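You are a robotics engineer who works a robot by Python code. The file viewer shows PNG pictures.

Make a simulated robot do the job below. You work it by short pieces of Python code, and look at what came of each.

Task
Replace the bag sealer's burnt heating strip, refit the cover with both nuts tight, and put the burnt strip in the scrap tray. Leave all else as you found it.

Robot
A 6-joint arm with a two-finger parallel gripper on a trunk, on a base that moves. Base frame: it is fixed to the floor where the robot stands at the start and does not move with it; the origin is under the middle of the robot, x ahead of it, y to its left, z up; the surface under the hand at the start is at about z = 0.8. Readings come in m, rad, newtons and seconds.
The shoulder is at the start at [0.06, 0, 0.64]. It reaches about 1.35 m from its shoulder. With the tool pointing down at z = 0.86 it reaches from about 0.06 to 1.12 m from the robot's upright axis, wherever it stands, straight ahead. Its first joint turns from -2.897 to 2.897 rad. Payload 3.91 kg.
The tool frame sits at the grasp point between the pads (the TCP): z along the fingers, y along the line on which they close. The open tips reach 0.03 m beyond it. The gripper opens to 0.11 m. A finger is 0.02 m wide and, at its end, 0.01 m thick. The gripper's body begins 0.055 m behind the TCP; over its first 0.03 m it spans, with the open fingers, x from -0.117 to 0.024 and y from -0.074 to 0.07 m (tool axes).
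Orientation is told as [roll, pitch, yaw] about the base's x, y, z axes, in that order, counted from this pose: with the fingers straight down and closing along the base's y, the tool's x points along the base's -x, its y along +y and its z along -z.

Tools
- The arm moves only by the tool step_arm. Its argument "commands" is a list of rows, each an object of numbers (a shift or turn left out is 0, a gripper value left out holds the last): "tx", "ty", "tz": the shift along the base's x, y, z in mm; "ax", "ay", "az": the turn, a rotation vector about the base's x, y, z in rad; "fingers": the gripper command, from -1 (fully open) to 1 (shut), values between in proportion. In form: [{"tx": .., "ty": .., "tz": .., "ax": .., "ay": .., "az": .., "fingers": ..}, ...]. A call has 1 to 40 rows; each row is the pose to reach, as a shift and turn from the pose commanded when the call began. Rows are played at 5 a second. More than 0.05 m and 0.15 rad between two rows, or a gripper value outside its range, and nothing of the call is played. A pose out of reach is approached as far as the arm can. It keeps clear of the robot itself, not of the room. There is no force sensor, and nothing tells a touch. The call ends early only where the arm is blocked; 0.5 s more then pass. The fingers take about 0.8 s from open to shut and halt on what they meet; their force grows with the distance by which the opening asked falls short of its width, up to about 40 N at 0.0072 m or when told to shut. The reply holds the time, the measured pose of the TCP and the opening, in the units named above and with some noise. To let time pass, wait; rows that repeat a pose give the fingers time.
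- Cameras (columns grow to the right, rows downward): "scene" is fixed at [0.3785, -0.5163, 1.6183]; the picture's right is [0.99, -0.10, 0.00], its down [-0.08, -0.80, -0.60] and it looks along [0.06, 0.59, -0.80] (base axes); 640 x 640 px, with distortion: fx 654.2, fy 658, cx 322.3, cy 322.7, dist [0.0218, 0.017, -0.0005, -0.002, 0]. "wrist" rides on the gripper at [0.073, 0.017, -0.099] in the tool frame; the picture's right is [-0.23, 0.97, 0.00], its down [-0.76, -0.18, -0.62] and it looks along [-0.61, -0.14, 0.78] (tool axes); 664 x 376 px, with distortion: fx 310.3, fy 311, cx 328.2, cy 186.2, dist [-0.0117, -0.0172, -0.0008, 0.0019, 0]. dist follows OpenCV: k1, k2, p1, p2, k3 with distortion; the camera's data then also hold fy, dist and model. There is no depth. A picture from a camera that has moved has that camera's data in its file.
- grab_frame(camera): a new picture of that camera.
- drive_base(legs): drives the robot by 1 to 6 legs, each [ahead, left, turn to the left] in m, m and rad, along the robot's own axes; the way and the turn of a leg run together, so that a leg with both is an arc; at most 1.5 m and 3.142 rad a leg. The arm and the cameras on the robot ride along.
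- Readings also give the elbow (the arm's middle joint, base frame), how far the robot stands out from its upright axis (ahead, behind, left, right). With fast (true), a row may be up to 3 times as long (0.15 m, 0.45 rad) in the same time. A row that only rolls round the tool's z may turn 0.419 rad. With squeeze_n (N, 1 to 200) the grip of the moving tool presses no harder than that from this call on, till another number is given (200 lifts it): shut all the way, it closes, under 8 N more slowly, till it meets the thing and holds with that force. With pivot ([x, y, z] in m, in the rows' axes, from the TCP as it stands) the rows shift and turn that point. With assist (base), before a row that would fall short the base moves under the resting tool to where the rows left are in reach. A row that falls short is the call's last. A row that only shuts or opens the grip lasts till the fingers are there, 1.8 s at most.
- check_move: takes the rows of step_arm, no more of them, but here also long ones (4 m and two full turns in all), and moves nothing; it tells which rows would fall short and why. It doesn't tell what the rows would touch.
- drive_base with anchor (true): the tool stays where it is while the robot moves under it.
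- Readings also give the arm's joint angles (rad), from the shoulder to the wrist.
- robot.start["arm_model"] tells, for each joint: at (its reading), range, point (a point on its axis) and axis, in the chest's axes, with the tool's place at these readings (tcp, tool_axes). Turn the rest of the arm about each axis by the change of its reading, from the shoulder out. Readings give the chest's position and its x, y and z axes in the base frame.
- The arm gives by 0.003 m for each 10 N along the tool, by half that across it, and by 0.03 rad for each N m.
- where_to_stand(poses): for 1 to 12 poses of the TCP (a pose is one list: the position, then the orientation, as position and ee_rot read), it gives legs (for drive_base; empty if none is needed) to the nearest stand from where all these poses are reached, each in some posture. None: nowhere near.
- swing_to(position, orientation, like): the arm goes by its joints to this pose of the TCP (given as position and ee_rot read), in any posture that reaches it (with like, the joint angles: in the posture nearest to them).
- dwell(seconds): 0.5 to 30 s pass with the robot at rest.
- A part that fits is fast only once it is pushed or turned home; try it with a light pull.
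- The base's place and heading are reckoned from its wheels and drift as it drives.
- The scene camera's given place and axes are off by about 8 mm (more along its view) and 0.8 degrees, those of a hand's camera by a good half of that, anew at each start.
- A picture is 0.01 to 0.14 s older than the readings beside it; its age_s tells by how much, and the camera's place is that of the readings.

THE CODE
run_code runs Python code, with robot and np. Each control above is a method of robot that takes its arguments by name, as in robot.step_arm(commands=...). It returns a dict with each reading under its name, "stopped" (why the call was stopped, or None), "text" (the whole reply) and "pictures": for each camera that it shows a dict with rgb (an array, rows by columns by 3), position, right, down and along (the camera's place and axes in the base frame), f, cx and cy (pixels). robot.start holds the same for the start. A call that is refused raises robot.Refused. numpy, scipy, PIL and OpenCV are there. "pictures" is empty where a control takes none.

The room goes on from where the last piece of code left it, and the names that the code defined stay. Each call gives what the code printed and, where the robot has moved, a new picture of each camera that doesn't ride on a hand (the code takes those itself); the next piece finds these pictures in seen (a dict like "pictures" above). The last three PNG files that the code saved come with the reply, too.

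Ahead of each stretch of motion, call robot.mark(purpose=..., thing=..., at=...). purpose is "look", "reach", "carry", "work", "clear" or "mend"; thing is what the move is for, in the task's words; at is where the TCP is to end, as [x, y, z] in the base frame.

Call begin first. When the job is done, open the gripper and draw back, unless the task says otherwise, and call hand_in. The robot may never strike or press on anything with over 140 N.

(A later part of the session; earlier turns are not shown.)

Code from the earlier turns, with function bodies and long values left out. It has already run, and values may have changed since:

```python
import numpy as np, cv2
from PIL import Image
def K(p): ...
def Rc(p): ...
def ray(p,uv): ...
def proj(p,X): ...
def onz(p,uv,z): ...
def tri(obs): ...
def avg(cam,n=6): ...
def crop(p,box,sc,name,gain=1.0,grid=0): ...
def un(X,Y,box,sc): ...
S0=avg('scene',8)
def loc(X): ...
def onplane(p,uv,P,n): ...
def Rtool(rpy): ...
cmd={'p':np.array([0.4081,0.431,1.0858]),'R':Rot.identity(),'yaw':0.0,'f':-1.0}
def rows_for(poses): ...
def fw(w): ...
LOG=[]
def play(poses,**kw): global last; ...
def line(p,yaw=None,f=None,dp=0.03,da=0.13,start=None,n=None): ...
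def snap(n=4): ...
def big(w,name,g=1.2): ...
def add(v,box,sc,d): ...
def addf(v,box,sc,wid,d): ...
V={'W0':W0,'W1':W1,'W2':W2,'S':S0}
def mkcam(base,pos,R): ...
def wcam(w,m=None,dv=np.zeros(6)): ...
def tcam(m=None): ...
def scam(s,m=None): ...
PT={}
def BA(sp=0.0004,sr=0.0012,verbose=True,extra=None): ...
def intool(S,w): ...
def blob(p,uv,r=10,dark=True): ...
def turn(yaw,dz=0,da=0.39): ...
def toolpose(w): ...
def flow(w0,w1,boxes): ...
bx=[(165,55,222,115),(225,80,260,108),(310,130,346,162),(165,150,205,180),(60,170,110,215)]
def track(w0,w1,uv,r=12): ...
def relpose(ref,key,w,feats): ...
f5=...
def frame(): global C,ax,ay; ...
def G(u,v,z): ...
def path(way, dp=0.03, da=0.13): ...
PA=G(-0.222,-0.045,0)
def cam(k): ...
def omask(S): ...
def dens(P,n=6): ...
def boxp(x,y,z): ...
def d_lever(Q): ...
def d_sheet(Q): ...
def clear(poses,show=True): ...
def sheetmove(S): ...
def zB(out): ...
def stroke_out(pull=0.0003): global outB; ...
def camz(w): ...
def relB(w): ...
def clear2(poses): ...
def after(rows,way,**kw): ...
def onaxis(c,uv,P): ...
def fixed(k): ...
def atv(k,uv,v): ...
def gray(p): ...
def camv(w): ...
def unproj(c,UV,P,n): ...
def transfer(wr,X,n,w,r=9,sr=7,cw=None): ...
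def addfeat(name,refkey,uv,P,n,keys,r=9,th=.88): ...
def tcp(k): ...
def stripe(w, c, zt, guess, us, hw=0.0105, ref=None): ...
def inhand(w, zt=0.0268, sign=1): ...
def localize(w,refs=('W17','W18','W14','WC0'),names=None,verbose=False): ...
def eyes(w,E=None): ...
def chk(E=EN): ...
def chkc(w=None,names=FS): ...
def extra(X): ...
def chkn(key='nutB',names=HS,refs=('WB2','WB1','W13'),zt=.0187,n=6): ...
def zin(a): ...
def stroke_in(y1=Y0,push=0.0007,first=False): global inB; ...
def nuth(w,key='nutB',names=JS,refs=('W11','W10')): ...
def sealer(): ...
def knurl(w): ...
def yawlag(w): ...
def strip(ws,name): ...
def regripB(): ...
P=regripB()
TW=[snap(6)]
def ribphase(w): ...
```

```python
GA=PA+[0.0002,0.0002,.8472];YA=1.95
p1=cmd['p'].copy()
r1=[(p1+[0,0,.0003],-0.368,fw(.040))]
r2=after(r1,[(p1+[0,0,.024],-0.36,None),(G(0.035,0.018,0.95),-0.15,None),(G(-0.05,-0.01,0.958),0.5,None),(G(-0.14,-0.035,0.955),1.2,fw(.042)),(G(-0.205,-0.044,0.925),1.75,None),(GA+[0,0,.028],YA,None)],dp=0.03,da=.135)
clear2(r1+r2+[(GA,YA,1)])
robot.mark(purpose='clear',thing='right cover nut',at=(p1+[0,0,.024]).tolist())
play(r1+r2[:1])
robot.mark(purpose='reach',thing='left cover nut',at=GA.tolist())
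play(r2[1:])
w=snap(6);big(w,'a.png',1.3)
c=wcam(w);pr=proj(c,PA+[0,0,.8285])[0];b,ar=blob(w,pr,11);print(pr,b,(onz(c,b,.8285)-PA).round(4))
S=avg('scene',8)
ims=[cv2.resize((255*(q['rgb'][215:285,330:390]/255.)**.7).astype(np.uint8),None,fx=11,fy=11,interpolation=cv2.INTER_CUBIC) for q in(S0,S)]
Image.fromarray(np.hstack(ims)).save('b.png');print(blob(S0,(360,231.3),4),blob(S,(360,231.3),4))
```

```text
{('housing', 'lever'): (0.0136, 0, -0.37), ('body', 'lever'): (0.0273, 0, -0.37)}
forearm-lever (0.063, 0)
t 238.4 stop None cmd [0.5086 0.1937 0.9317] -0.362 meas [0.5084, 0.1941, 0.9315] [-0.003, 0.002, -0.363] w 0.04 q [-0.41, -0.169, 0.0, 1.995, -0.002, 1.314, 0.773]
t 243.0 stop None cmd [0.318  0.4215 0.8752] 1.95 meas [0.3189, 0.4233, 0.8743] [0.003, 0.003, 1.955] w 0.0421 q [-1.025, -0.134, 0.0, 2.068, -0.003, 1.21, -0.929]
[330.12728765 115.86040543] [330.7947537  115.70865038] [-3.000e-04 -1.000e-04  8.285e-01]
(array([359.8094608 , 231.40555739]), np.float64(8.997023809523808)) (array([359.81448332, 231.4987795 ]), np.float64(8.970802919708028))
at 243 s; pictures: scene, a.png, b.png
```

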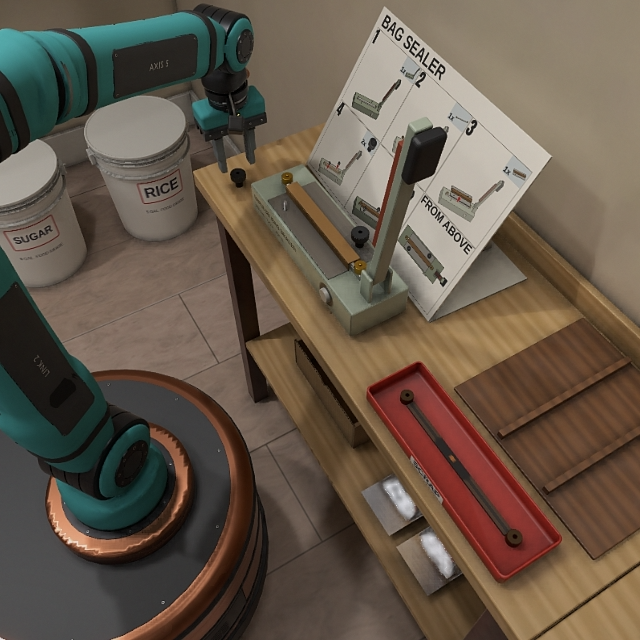

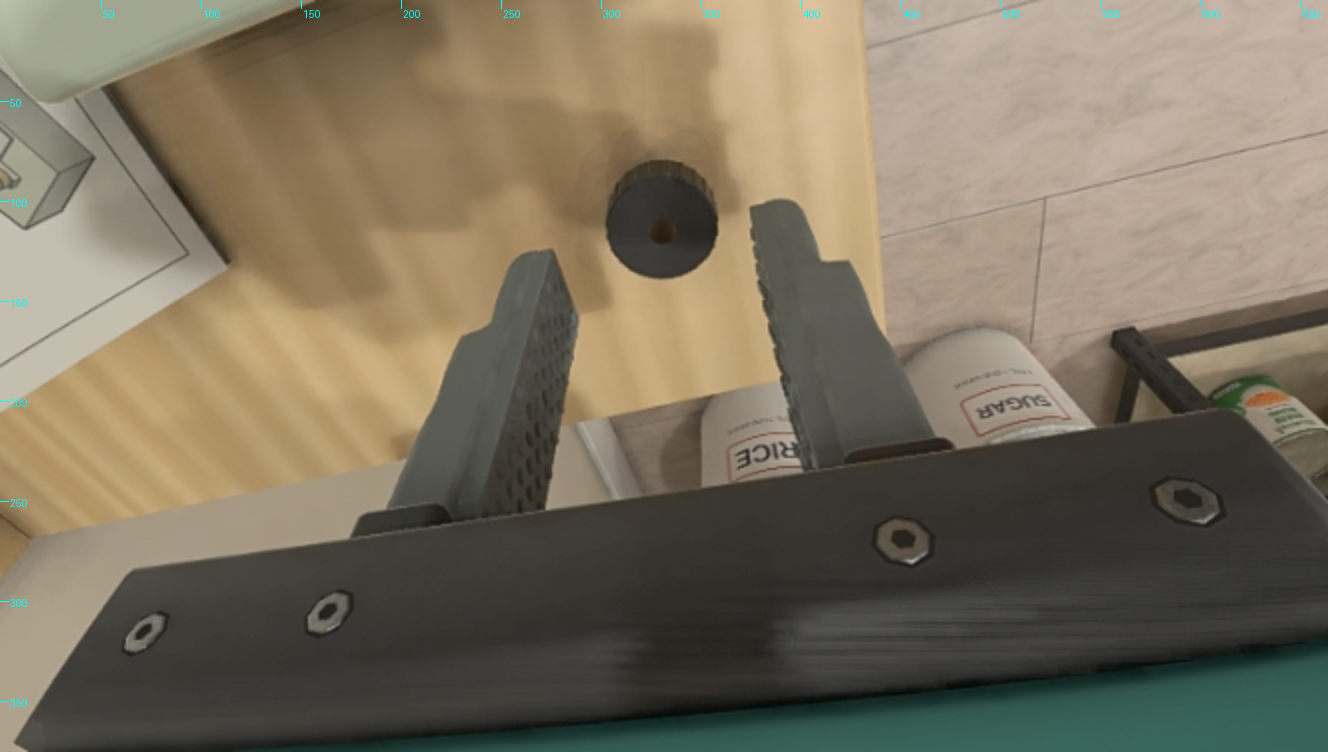

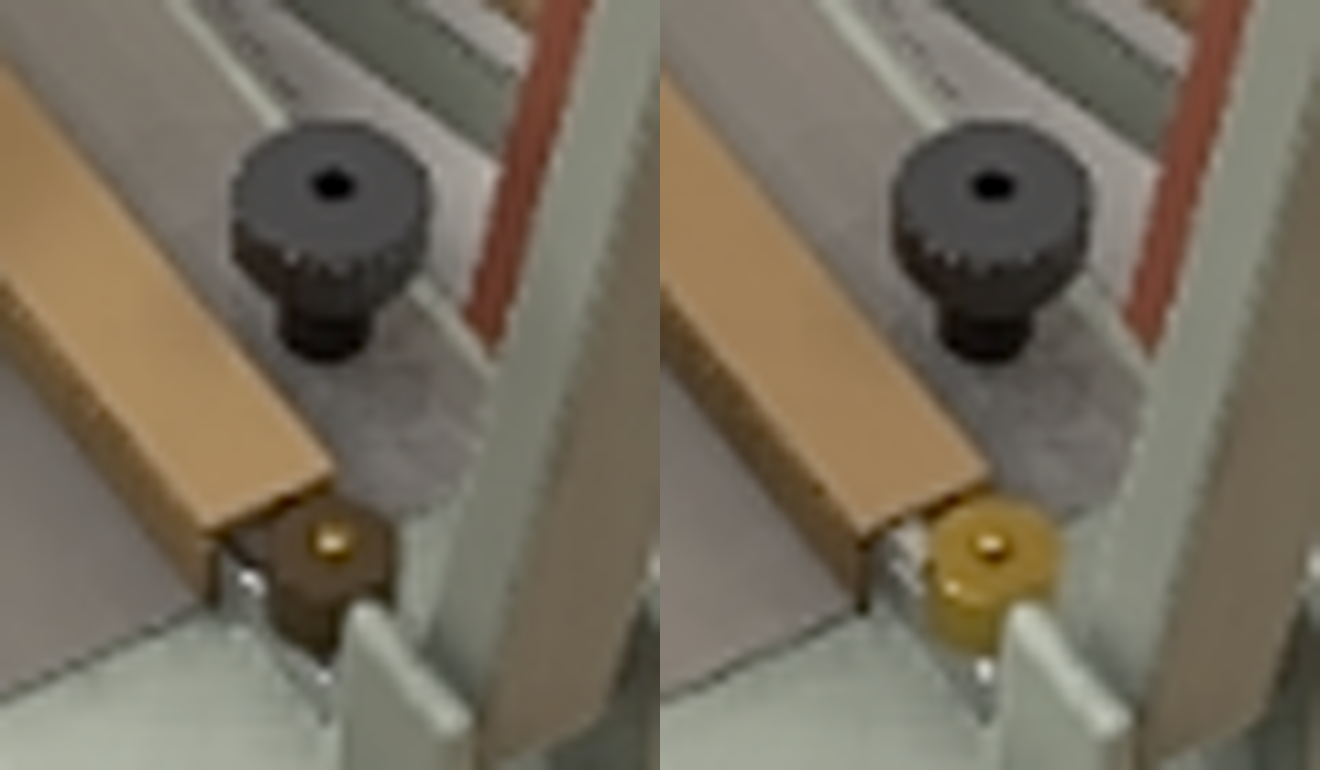

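```python
GA=PA+[-0.0004,-0.0004,.8472]
play(line(GA,dp=0.01)+[(GA,YA,fw(.03)),(GA,YA,1.0)])
wg=snap(6);print(camz(wg),blob(wg,(328,146),14))
HA=np.r_[0.3976,0.2850,0.933]
rows=path([(GA+[0,0,.03],YA+.15,None),(G(-0.205,-0.044,0.93),2.5,None),(G(-0.14,-0.038,0.953),3.0,None),(HA+[-.004,.008,.014],3.5,None),(HA+[0,0,.003],3.6,None)],dp=0.03,da=.135)+[(HA,3.6,1.)]
clear2(rows)
robot.mark(purpose='carry',thing='left cover nut',at=[0.3976,0.2852,0.914])
play(rows)
w=snap(8);V['WA2']=w;big(w,'a.png',1.3);print(camz(w),blob(w,(328,146),14))
crop(w,(150,10,410,200),5,'b.png',1.6,grid=10)
S=avg('scene',8);crop(S,(255,160,315,225),14,'c.png',1.6)
```

```text
t 244.6 stop None cmd [0.3174 0.4209 0.8472] 1.95 meas [0.3166, 0.4224, 0.8479] [0.004, 0.004, 1.95] w 0.0263 q [-1.025, -0.12, 0.0, 2.11, -0.002, 1.155, -0.927]
[0.3176 0.422  0.8473] (array([328.99930281, 146.45084825]), np.float64(119.52777777777777))
{}
forearm-lever (0.186, 13)
t 248.0 stop None cmd [0.3976 0.285  0.933 ] 3.6 meas [0.3992, 0.2858, 0.9323] [0.005, -0.003, -2.681] w 0.0261 q [-0.705, -0.248, 0.0, 2.061, -0.005, 1.33, -2.896]
[0.3988 0.2843 0.9325] (array([329.17464789, 145.44312026]), np.float64(156.4406779661017))
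at 248 s; pictures: scene, a.png, b.png, c.png
```

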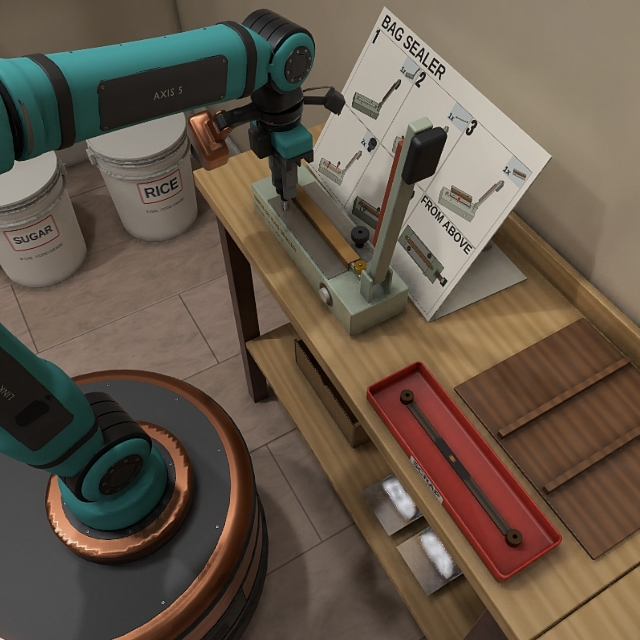

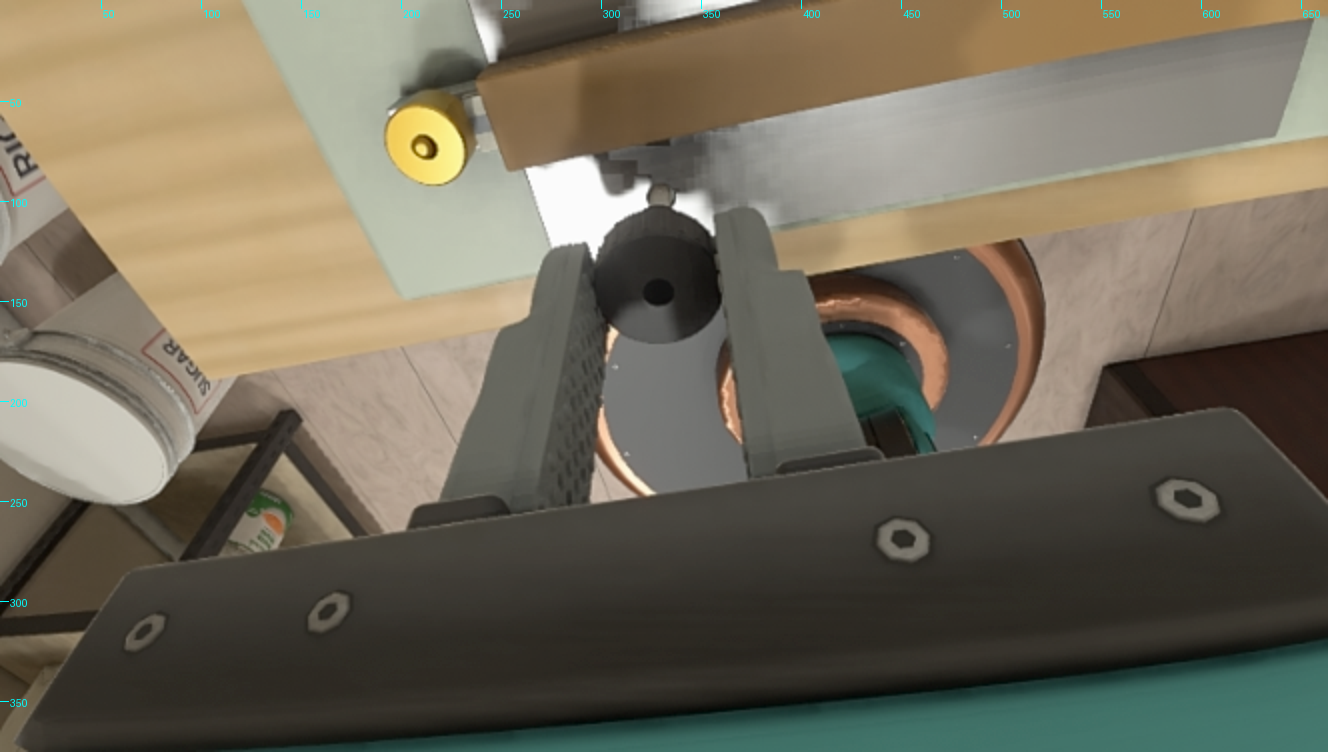

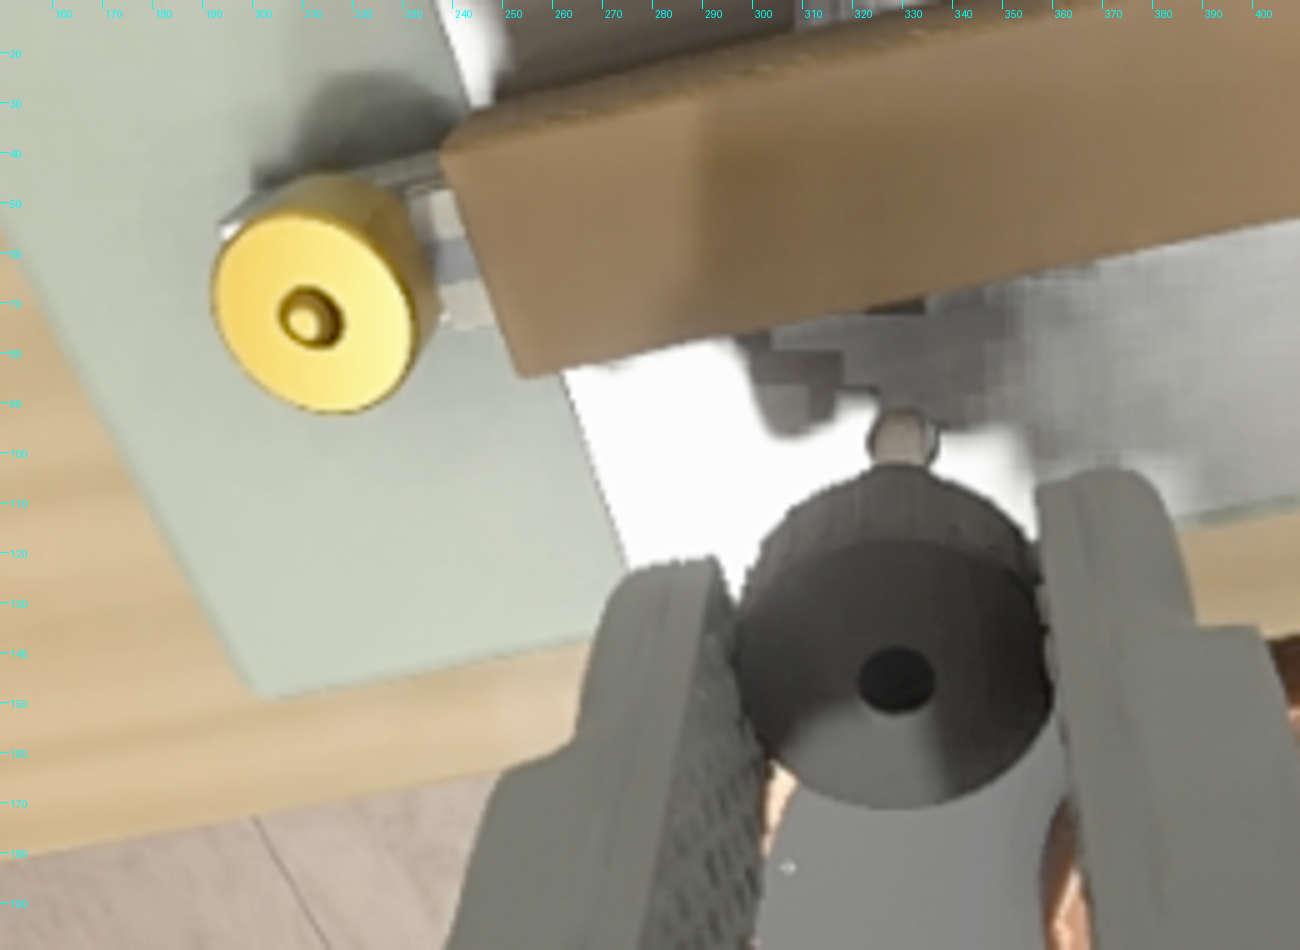

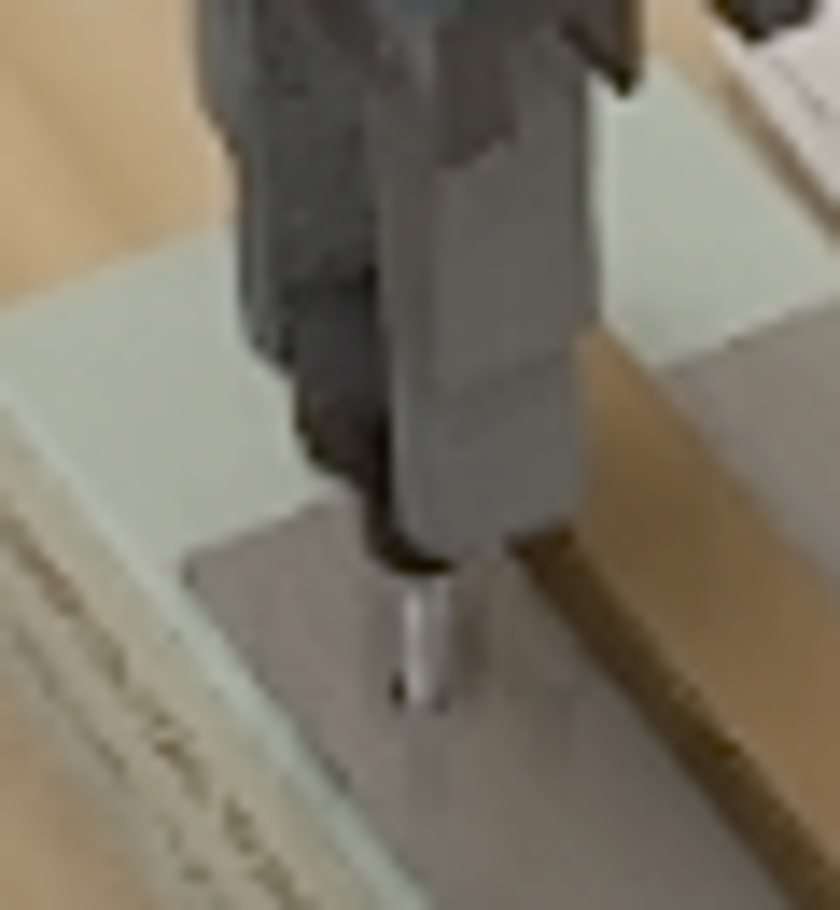

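```python
w=snap(6)
crop(w,(250,40,410,220),5,'a.png')
T=tcam()
print(onz(T,(330.1,97.2),0.9325-0.8615))
print(onz(T,(329.2,145.4),-0.0187),onz(T,(329.2,145.4),0.0187))
print(camz(w),yawlag(w))
print(PT)
```

```text
[-0.00054441  0.00029677  0.071     ]
[ 0.02274069  0.00536358 -0.0187    ] [0.0005821  0.00021993 0.0187    ]
[0.3988 0.2843 0.9325] (np.float64(0.0011), 0.0022)
{'C1': array([0.36975409, 0.3102402 , 0.8615591 ]), 'C2': array([0.4520103 , 0.34896293, 0.86132662]), 'C3': array([0.45428901, 0.12947933, 0.86085953]), 'G1': array([0.50134956, 0.33459966, 0.81062546]), 'R1': array([0.4014728 , 0.32503725, 0.87632752]), 'R2': array([0.42037072, 0.33423194, 0.87603558]), 'R3': array([0.48584057, 0.14503826, 0.87593234]), 'R4': array([0.50469636, 0.15412889, 0.87680692]), 'nutA': array([0.3976354 , 0.28522024, 0.89058801]), 'nutB': array([0.508653  , 0.19371014, 0.89059227]), 'pin1': array([0.40437047, 0.34342139, 0.88245084]), 'pin2': array([0.50163001, 0.13575933, 0.88263231]), 'SBL': array([0.44350637, 0.46475245, 0.80294724]), 'SD': array([0.45004033, 0.45762737, 0.80901756]), 'G2': array([0.56209946, 0.35909296, 0.92393259]), 'G3': array([0.55190347, 0.21036121, 0.81211711]), 'C4': array([0.53633978, 0.16879347, 0.86158467]), 'C1b': array([ 0.6414875 , -0.07461277,  0.8522268 ]), 'C2b': array([ 0.72456847, -0.03558502,  0.85252079]), 'C3b': array([ 0.7262638 , -0.25495433,  0.85171435]), 'R1b': array([ 0.67338437, -0.05904576,  0.86744169]), 'R2b': array([ 0.69275401, -0.05014347,  0.86718092]), 'R3b': array([ 0.75737337, -0.24031323,  0.86620779]), 'R4b': array([ 0.77598356, -0.23299195,  0.8662611 ]), 'hAb': array([ 0.67028334, -0.09930194,  0.852514  ]), 'hBb': array([ 0.78122521, -0.19088447,  0.85245103]), 'eyeL': array([ 0.75555035, -0.00499846,  0.82890774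]), 'r1m': array([ 0.87742152, -0.02227297,  0.81730203]), 'r1p': array([ 0.88119561, -0.02930704,  0.81500933]), 'F0': array([0.58525122, 0.20404515, 0.86035566]), 'F1': array([0.58802238, 0.21797175, 0.87384737]), 'F2': array([0.57341188, 0.21266414, 0.8466418 ]), 'F3': array([0.54415923, 0.20464945, 0.8318089 ]), 'F4': array([0.55346477, 0.2399234 , 0.83269477]), 'F5': array([0.54714751, 0.25619113, 0.83343678]), 'F6': array([0.55579739, 0.26122814, 0.85024082]), 'F7': array([0.55177194, 0.27745594, 0.85410171]), 'F8': array([0.53198508, 0.30004324, 0.83686847]), 'F9': array([0.59027084, 0.25625236, 0.90221237]), 'F10': array([0.56794308, 0.25677019, 0.86672256]), 'F11': array([0.59298838, 0.25347505, 0.91304492]), 'studB': array([0.50858189, 0.19375913, 0.87888666]), 'mark': array([0.44992212, 0.24598673, 0.87374257]), 'H0': array([0.61055867, 0.15446098, 0.86899544]), 'H1': array([0.58631226, 0.18785285, 0.85256711]), 'H2': array([0.58523899, 0.20402345, 0.86053795]), 'H3': array([0.5732155 , 0.21253304, 0.84638319]), 'H4': array([0.58783471, 0.21884031, 0.87403773]), 'H5': array([0.61215603, 0.13836066, 0.8601921 ]), 'H6': array([0.61630543, 0.14553183, 0.87306056]), 'H7': array([0.60305876, 0.14047696, 0.84851051]), 'H9': array([0.62543765, 0.12462123, 0.87474062]), 'H10': array([0.62687365, 0.18394449, 0.91549357]), 'H11': array([0.6203241 , 0.19951336, 0.91517137]), 'H12': array([0.61563021, 0.21479056, 0.91662504]), 'nutB1': array([0.50872655, 0.19372011, 0.89090556]), 'nutB2': array([0.50869304, 0.19371622, 0.89179936]), 'J0': array([0.53230888, 0.29952112, 0.83708421]), 'J1': array([0.55144831, 0.2779462 , 0.85385563]), 'J2': array([0.55575317, 0.2621723 , 0.85063921]), 'J3': array([0.54732827, 0.25657117, 0.83366689]), 'J4': array([0.55389602, 0.24051459, 0.83342768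]), 'J5': array([0.56816   , 0.2571292 , 0.86727999]), 'J6': array([0.56268537, 0.25328391, 0.85590513]), 'Jc': array([0.50024229, 0.09828906, 0.85994523])}
at 248 s; pictures: a.png
```

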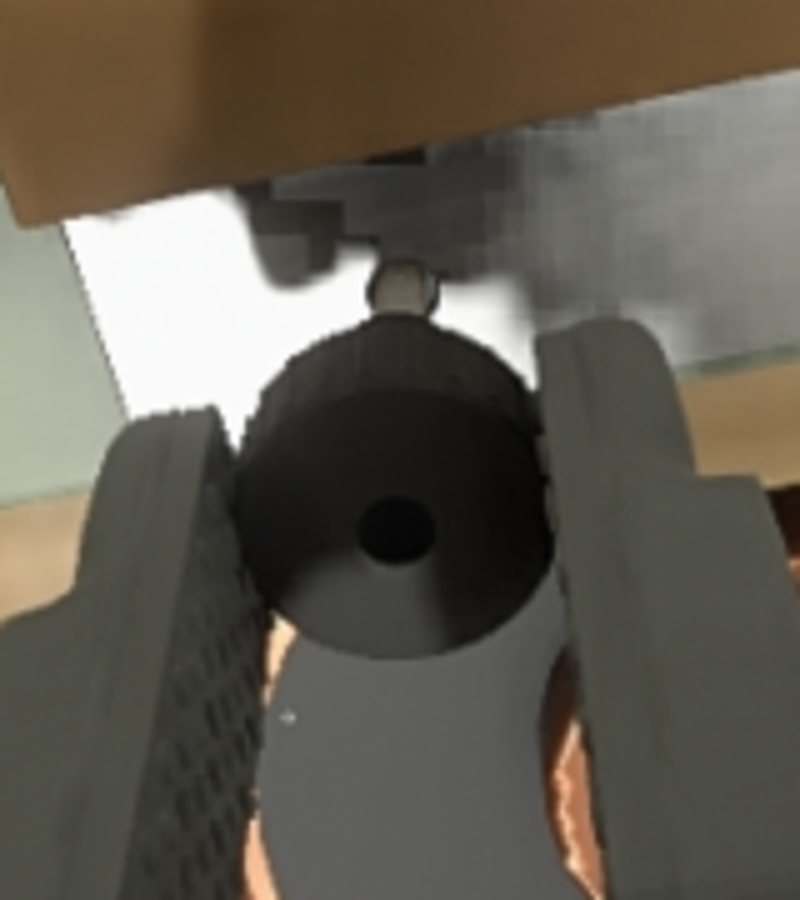

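```python
robot.mark(purpose='carry',thing='left cover nut',at=[0.3970,0.2849,0.9117])
play(line([0.3968,0.2848,0.929],dp=0.003)+line([0.3968,0.2848,0.923],dp=0.002,start=([0.3968,0.2848,0.929],3.6,1)))
w=snap(4);print(camz(w),yawlag(w),blob(w,(329.2,145.4)))
crop(w,(250,40,410,220),5,'a.png',1.5)
```

```text
t 249.2 stop None cmd [0.3968 0.2848 0.923 ] 3.6 meas [0.3975, 0.2856, 0.9249] [0.003, 0.004, -2.681] w 0.0261 q [-0.707, -0.248, 0.0, 2.075, -0.005, 1.312, -2.894]
[0.397  0.2849 0.925 ] (np.float64(0.0012), 0.0022) (array([329.09842845, 145.43707905]), np.float64(148.4736842105263))
at 249 s; pictures: scene, a.png
```

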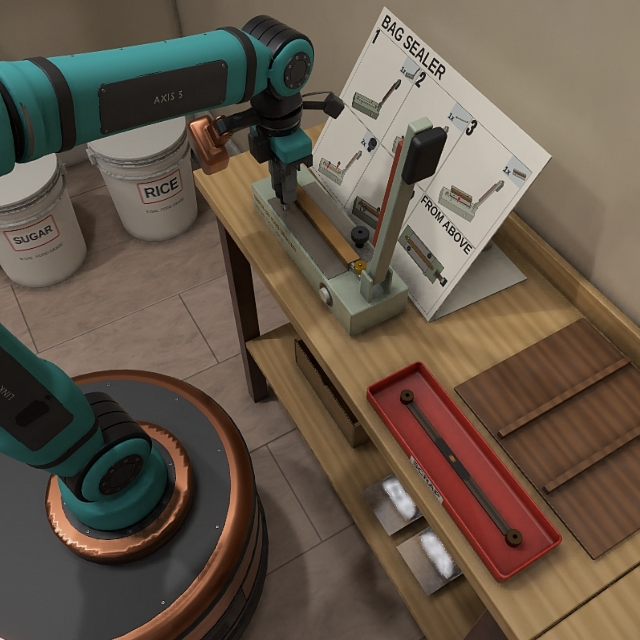

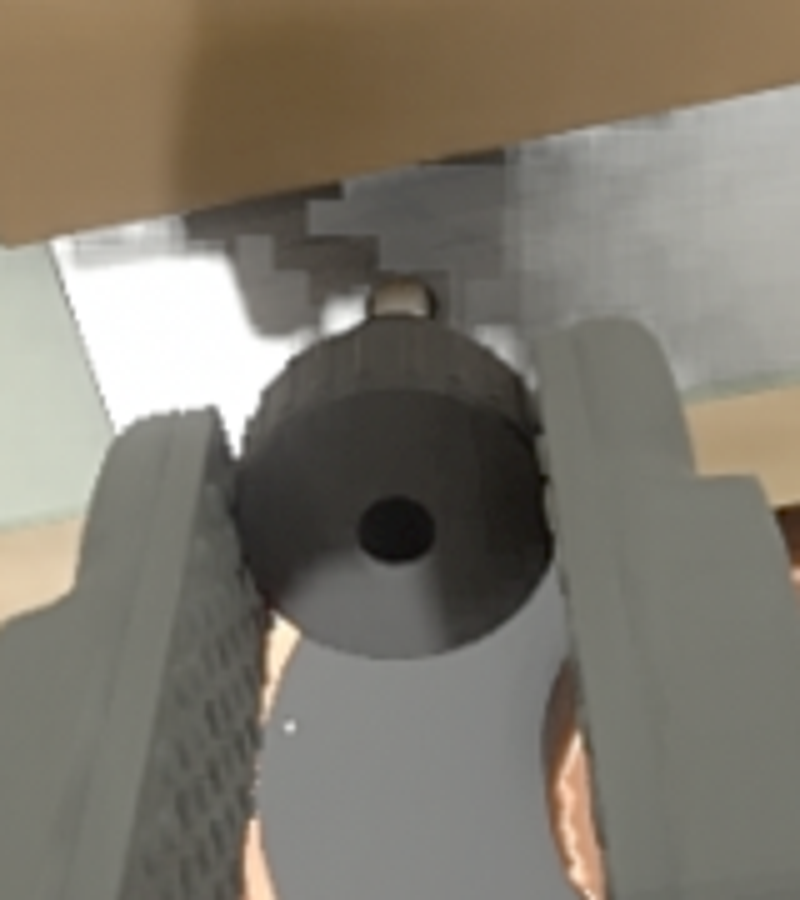

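```python
for l in LOG[-32:]:
    print(l[0].round(4),round(l[1],2),np.round((np.array(l[2])-l[0])*1000,1),l[3],l[4])
w=snap(8);print(camz(w),yawlag(w))
crop(w,(300,75,360,125),14,'a.png',1.5,10)
crop(V['WA2'],(300,75,360,125),14,'b.png',1.5,10)
for z in (0.925,0.9325):
    print(z,proj(T,[0.0006,0.0002,z-0.8615]))
```

```text
[0.3787 0.4502 0.8472] 1.75 [-0.2  1.2  0.3] [0.005, -0.002, 1.75] 0.026
[0.5085 0.1938 0.933 ] 1.65 [ 1.3  0.8 -0.3] [0.002, 0.002, 1.651] 0.0259
[0.5084 0.1935 0.923 ] 1.65 [-0.4  0.   1.1] [0.002, 0.002, 1.651] 0.0259
[0.5086 0.1937 0.9117] 1.65 [ 0.7 -0.2  1.4] [0.002, 0.001, 1.651] 0.0259
[0.5086 0.1937 0.9127] -0.37 [ 1.5 -0.1  1. ] [-0.003, 0.002, -0.375] 0.0259
[0.5086 0.1937 0.9118] -0.37 [1.2 1.2 1.3] [-0.001, 0.0, -0.373] 0.0261
[0.5086 0.1937 0.9108] -0.37 [ 2.  -0.8  0.3] [-0.003, 0.002, -0.375] 0.0256
[0.5086 0.1937 0.9102] -0.37 [0.7 0.8 1.5] [0.002, 0.002, -0.369] 0.0264
[0.5086 0.1937 0.9098] -0.37 [1.1 0.7 1.7] [0.0, -0.002, -0.367] 0.0257
[0.5086 0.1937 0.9103] 1.65 [0.5 1.1 1.4] [-0.002, 0.001, 1.655] 0.0258
[0.5086 0.1937 0.9099] 1.0 [0.7 1.1 1.7] [-0.001, 0.001, 0.995] 0.0258
[0.5086 0.1937 0.9099] 0.35 [0.8 1.  1.6] [-0.002, 0.001, 0.344] 0.0258
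[0.5086 0.1937 0.9099] -0.3 [0.8 0.9 1.5] [-0.002, 0.002, -0.299] 0.0258
[0.5086 0.1937 0.91  ] 1.65 [ 1.3  0.3 -1. ] [0.005, 0.002, 1.656] 0.0263
[0.5086 0.1937 0.9097] 1.15 [ 1.6  0.2 -0.8] [0.004, 0.003, 1.155] 0.0263
[0.5086 0.1937 0.9097] 0.65 [ 1.7  0.7 -0.1] [0.003, 0.001, 0.656] 0.0263
[0.5086 0.1937 0.9097] 0.26 [ 1.7  0.5 -0.2] [0.004, -0.002, 0.263] 0.0263
[0.5086 0.1937 0.9097] -0.14 [ 1.6  0.2 -0.2] [0.002, -0.003, -0.125] 0.0263
[0.5086 0.1937 0.9097] -0.27 [ 1.6  0.2 -0.2] [0.004, -0.002, -0.255] 0.0263
[0.5086 0.1937 0.9097] -0.39 [0.4 0.2 0.6] [0.006, -0.005, -0.38] 0.0263
[0.5086 0.1937 0.91  ] 1.65 [ 0.3  1.1 -0.3] [0.001, -0.002, 1.652] 0.0263
[0.5086 0.1937 0.9097] 1.26 [ 0.5  1.1 -0.1] [0.004, 0.001, 1.271] 0.0263
[0.5086 0.1937 0.9097] 0.86 [ 0.7  0.9 -0.1] [0.005, 0.0, 0.875] 0.0263
[0.5086 0.1937 0.9097] 0.47 [ 0.7  0.7 -0.1] [0.002, 0.0, 0.485] 0.0254
[0.5086 0.1937 0.9097] 0.08 [ 1.2 -0.3 -0.4] [0.0, 0.0, 0.09] 0.0254
[0.5086 0.1937 0.9097] -0.32 [ 0.7 -0.4 -0.4] [-0.003, 0.001, -0.296] 0.0261
[0.5086 0.1937 0.9097] -0.39 [ 0.7 -0.4 -0.4] [-0.001, 0.002, -0.365] 0.0261
[0.5086 0.1937 0.9317] -0.36 [-0.2  0.4 -0.2] [-0.003, 0.002, -0.363] 0.04
[0.318  0.4215 0.8752] 1.95 [ 0.9  1.8 -0.9] [0.003, 0.003, 1.955] 0.0421
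[0.3174 0.4209 0.8472] 1.95 [-0.8  1.5  0.7] [0.004, 0.004, 1.95] 0.0263
[0.3976 0.285  0.933 ] 3.6 [ 1.6  0.8 -0.7] [0.005, -0.003, -2.681] 0.0261
[0.3968 0.2848 0.923 ] 3.6 [0.7 0.8 1.9] [0.003, 0.004, -2.681] 0.0261
[0.397  0.2849 0.925 ] (np.float64(0.0012), 0.0022)
0.925 [[329.43262871 100.93339996]]
0.9325 [[329.47103098  95.28496123]]
at 249 s; pictures: a.png, b.png
```

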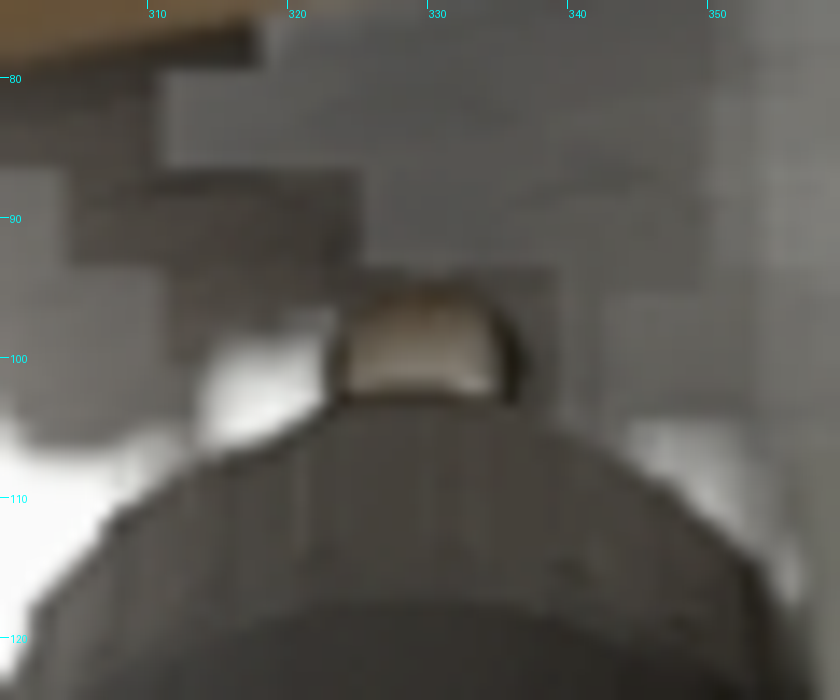

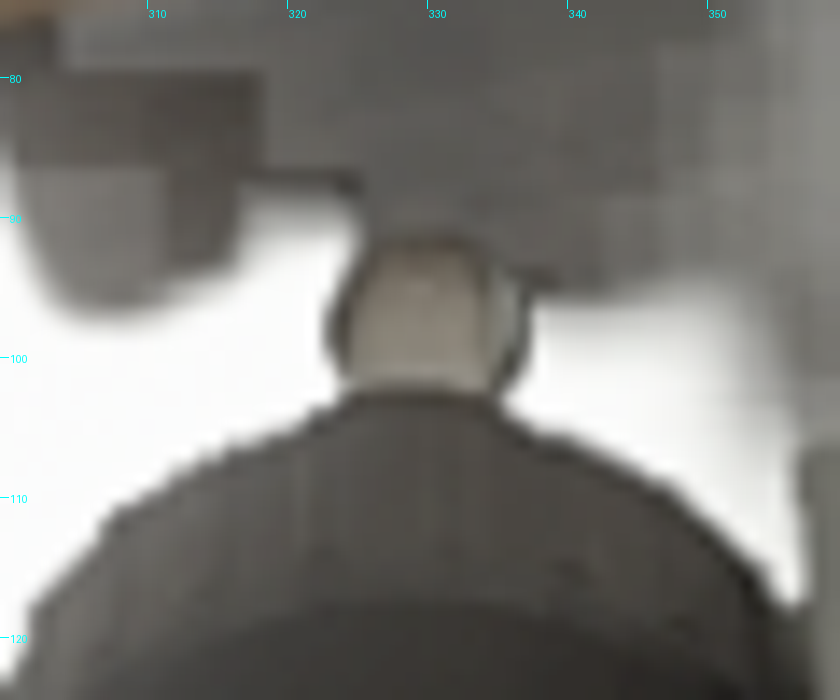

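```python
r=play(line([0.3970,0.2848,0.919],dp=0.002))
if r['position'][2]<0.9220:
    play(line([0.3972,0.2849,0.9117],dp=0.002))
w=snap(4);print(camz(w),yawlag(w),blob(w,(329.2,145.4)))
crop(w,(250,40,410,220),5,'a.png',1.5)
```

```text
t 250.1 stop None cmd [0.397  0.2848 0.919 ] 3.6 meas [0.3967, 0.2862, 0.9208] [0.004, 0.002, -2.683] w 0.0261 q [-0.707, -0.246, 0.0, 2.084, -0.005, 1.304, -2.892]
t 251.2 stop None cmd [0.3972 0.2849 0.9117] 3.6 meas [0.3979, 0.2853, 0.9139] [0.004, 0.002, -2.683] w 0.0261 q [-0.707, -0.244, 0.0, 2.093, -0.005, 1.292, -2.894]
[0.3974 0.2853 0.9141] (np.float64(0.0004), 0.0002) (array([328.93705875, 145.11619002]), np.float64(154.75925925925927))
at 251 s; pictures: scene, a.png
```

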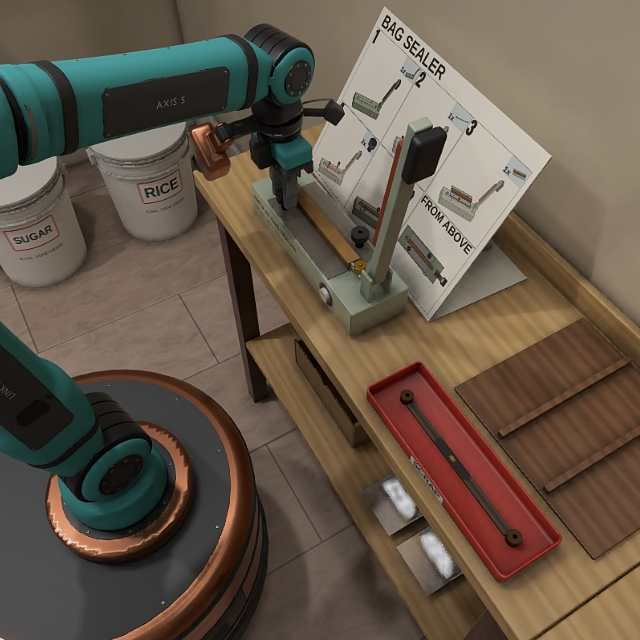

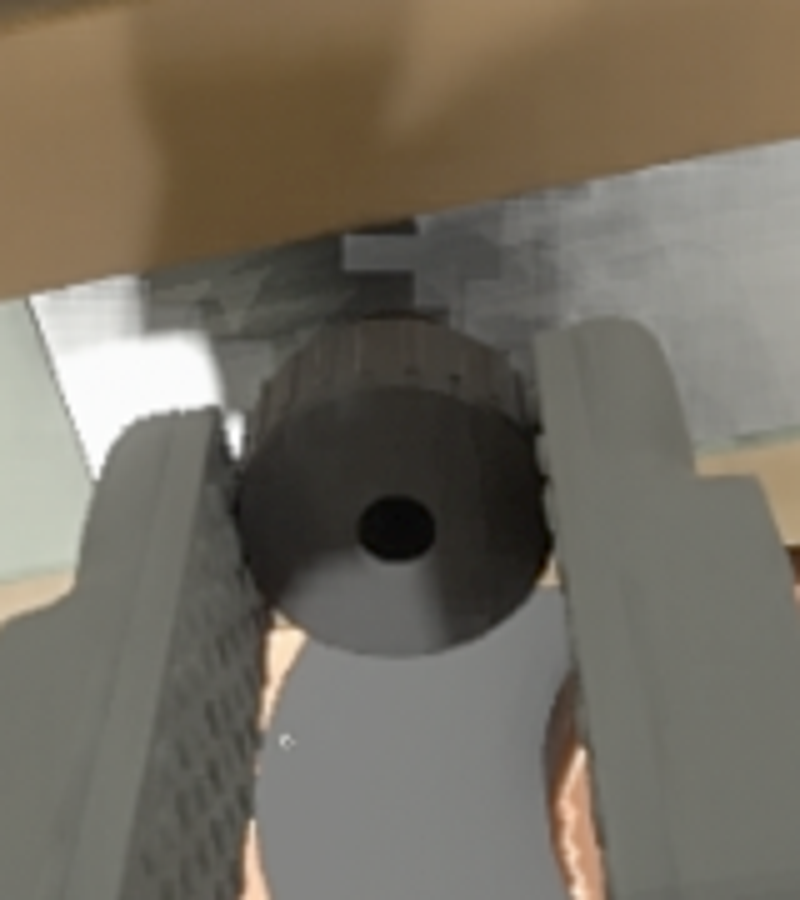

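```python
robot.mark(purpose='work',thing='left cover nut',at=[0.3974,0.2850,0.9105])
rows=line([0.3974,0.2850,0.9105],-2.2,da=0.39)
clear2(rows)
play(rows)
w=snap(4);print(camz(w),yawlag(w),blob(w,(329.2,145.4)))
AW=[w]
crop(w,(200,20,460,240),4,'a.png',1.5)
crop(V['W4'],(200,20,460,240),4,'b.png',1.5)
print(V['W4']['cmd'],V['W4']['meas'])
```

```text
{}
forearm-lever (0.186, 14)
t 254.7 stop None cmd [0.3974 0.285  0.9105] -2.2 meas [0.397, 0.286, 0.9131] [0.005, -0.003, -2.193] w 0.0261 q [-0.707, -0.243, 0.0, 2.094, -0.005, 1.29, 2.902]
[0.3978 0.2845 0.9125] (np.float64(0.0048), 0.007) (array([328.56475078, 145.06121313]), np.float64(165.51315789473685))
(array([0.3977, 0.2848, 0.9087]), -2.2) ([0.3969, 0.2854, 0.9094], [0.002, 0.001, -2.195], 0.0265)
at 255 s; pictures: scene, a.png, b.png
```

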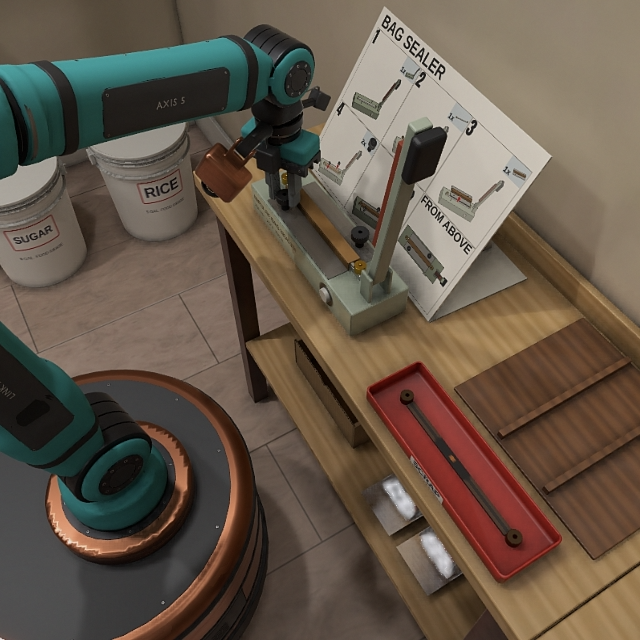

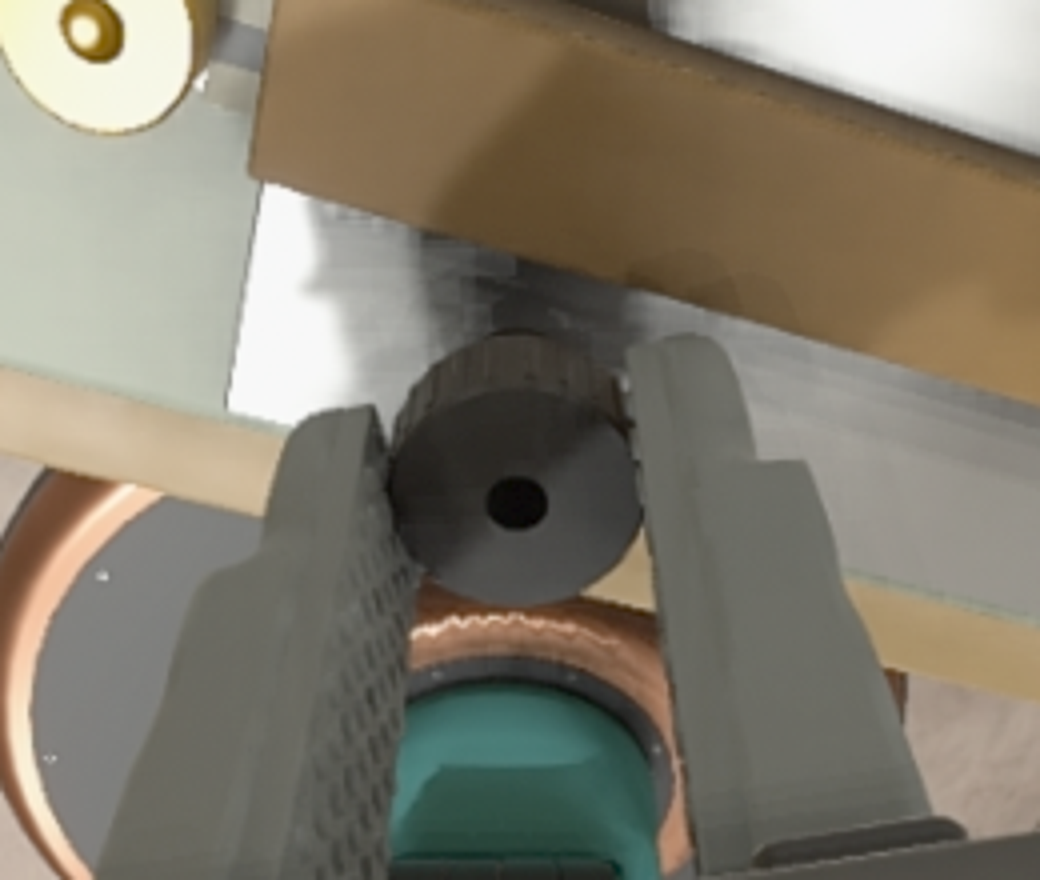

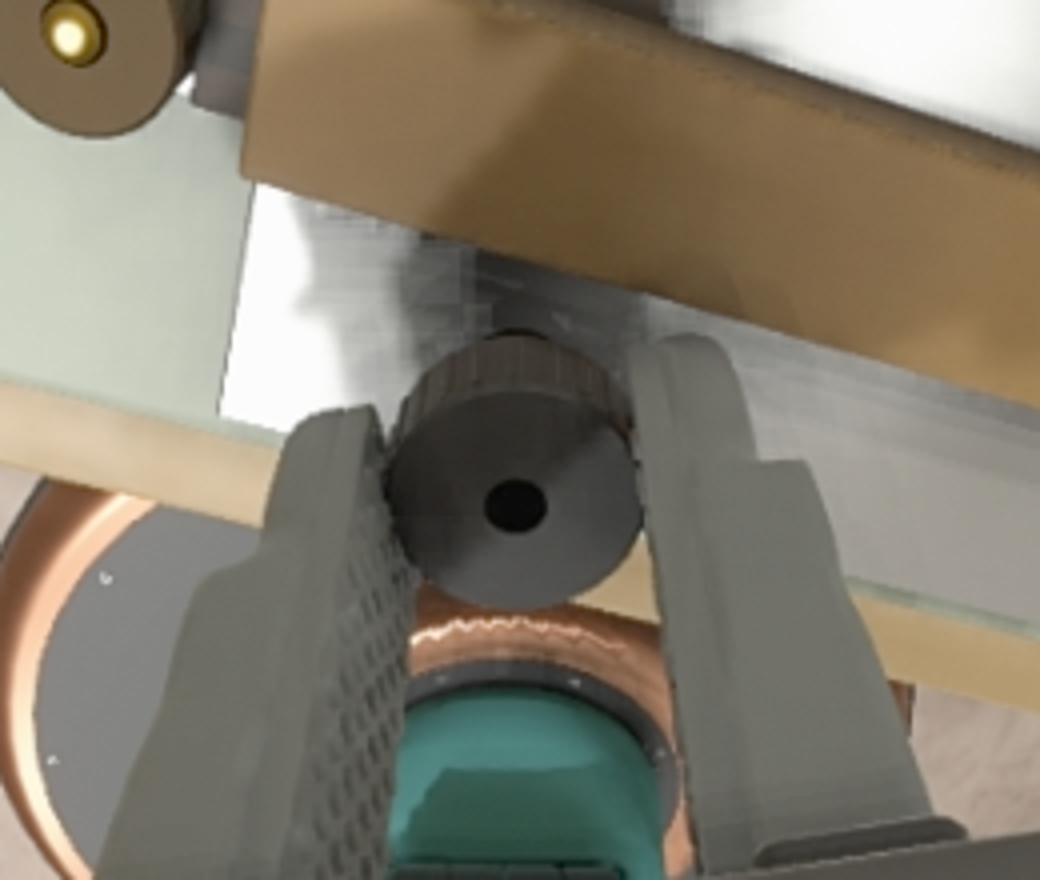

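```python
PA=np.array([0.3975,0.2849])
def stroke(z0,z1,yend=-2.2,y0=3.6):
    p=cmd['p'].copy();y=cmd['yaw'];fo=fw(0.038)
    a=np.array([*PA,z0]);b=np.array([*PA,z1])
    rows=[(p,y,fo)]+line(a,y0,fo,da=0.415,start=(p,y,fo))
    play(rows)
    rows=[(a,y0,1.0)]+line(b,yend,1.0,da=0.39,start=(a,y0,1.0))
    play(rows)
    w=snap(4);print(camz(w),yawlag(w),blob(w,(329.2,145.4)));AW.append(w);return w
robot.mark(purpose='work',thing='left cover nut',at=[0.3975,0.2849,0.9097])
w=stroke(0.9110,0.9097)
crop(w,(200,20,460,240),4,'a.png',1.5)
```

```text
t 258.5 stop None cmd [0.3975 0.2849 0.911 ] 3.6 meas [0.3975, 0.2858, 0.9109] [-0.001, -0.001, -2.678] w 0.038 q [-0.703, -0.243, 0.0, 2.098, 0.0, 1.285, -2.901]
t 262.4 stop None cmd [0.3975 0.2849 0.9097] -2.2 meas [0.3975, 0.2857, 0.9114] [0.0, 0.0, -2.2] w 0.0262 q [-0.703, -0.243, 0.0, 2.098, 0.0, 1.285, 2.904]
[0.3981 0.2857 0.9098] (np.float64(-0.0041), 0.0) (array([328.66854542, 148.01820941]), np.float64(156.3728813559322))
at 262 s; pictures: scene, a.png
```

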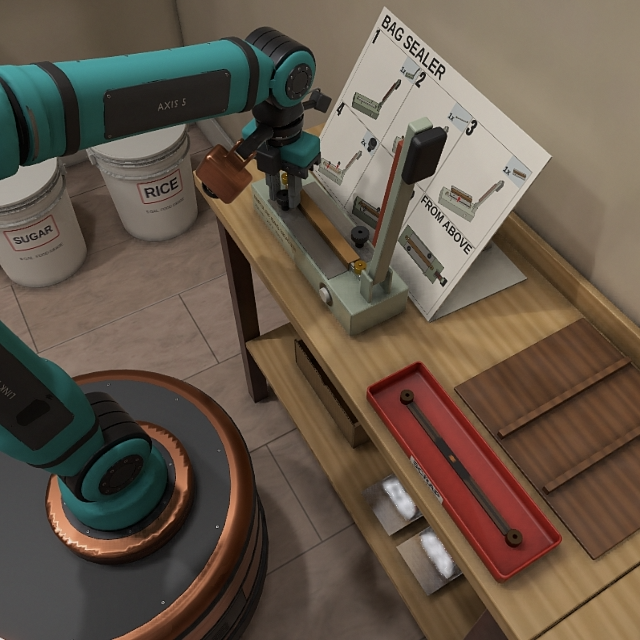

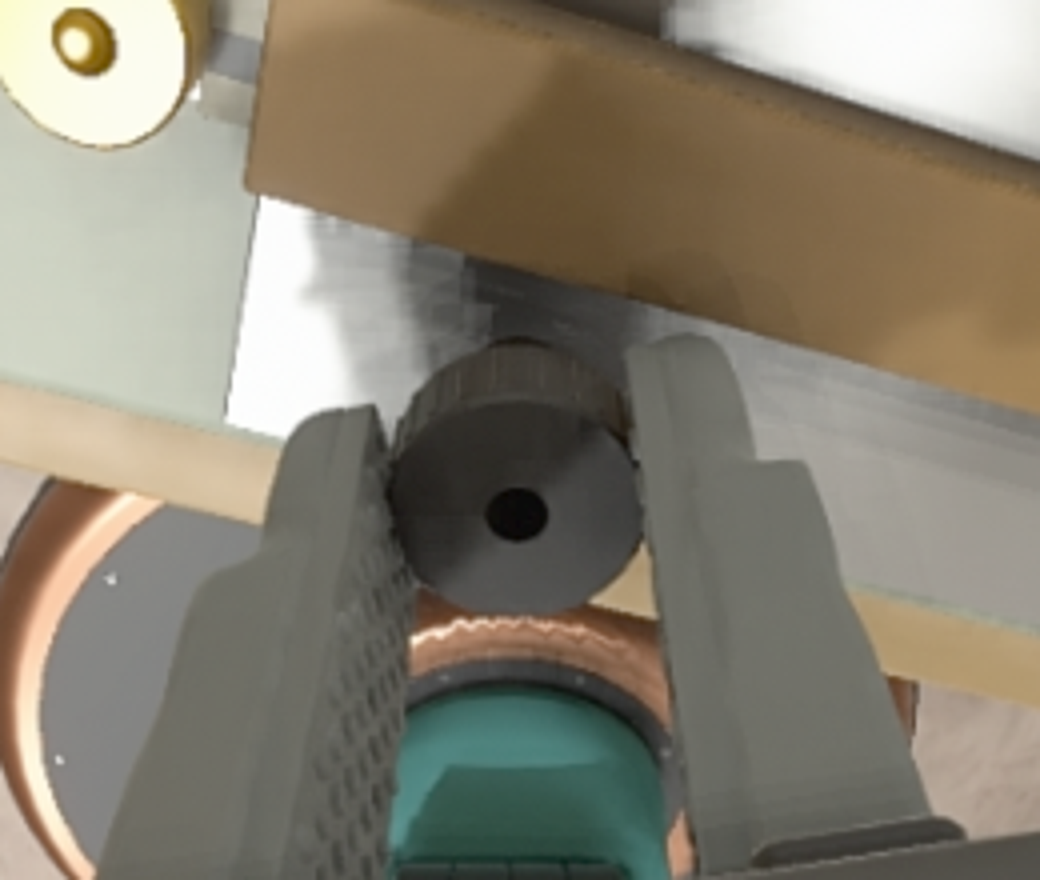

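```python
print(f5)
try: print(bx)
except Exception as e: print(e)
crop(V['W4'],(0,0,664,376),2,'b.png',1.2,50)
crop(AW[-1],(0,0,664,376),2,'a.png',1.2,50)
```

```text
[(404, 88, 0.8615), (426, 193, 0.882), (87, 236, 0.891), (12, 156, 0.876), (26, 189, 0.876), (25, 140, 0.8615), (516, 79, 0.858), (440, 163, 0.863), (35, 42, 0.835), (195, 52, 0.84), (470, 60, 0.84), (49, 278, 0.85), (124, 270, 0.845), (660, 117, 0.3), (486, 216, 0.8)]
[(165, 55, 222, 115), (225, 80, 260, 108), (310, 130, 346, 162), (165, 150, 205, 180), (60, 170, 110, 215)]
at 262 s; pictures: b.png, a.png
```

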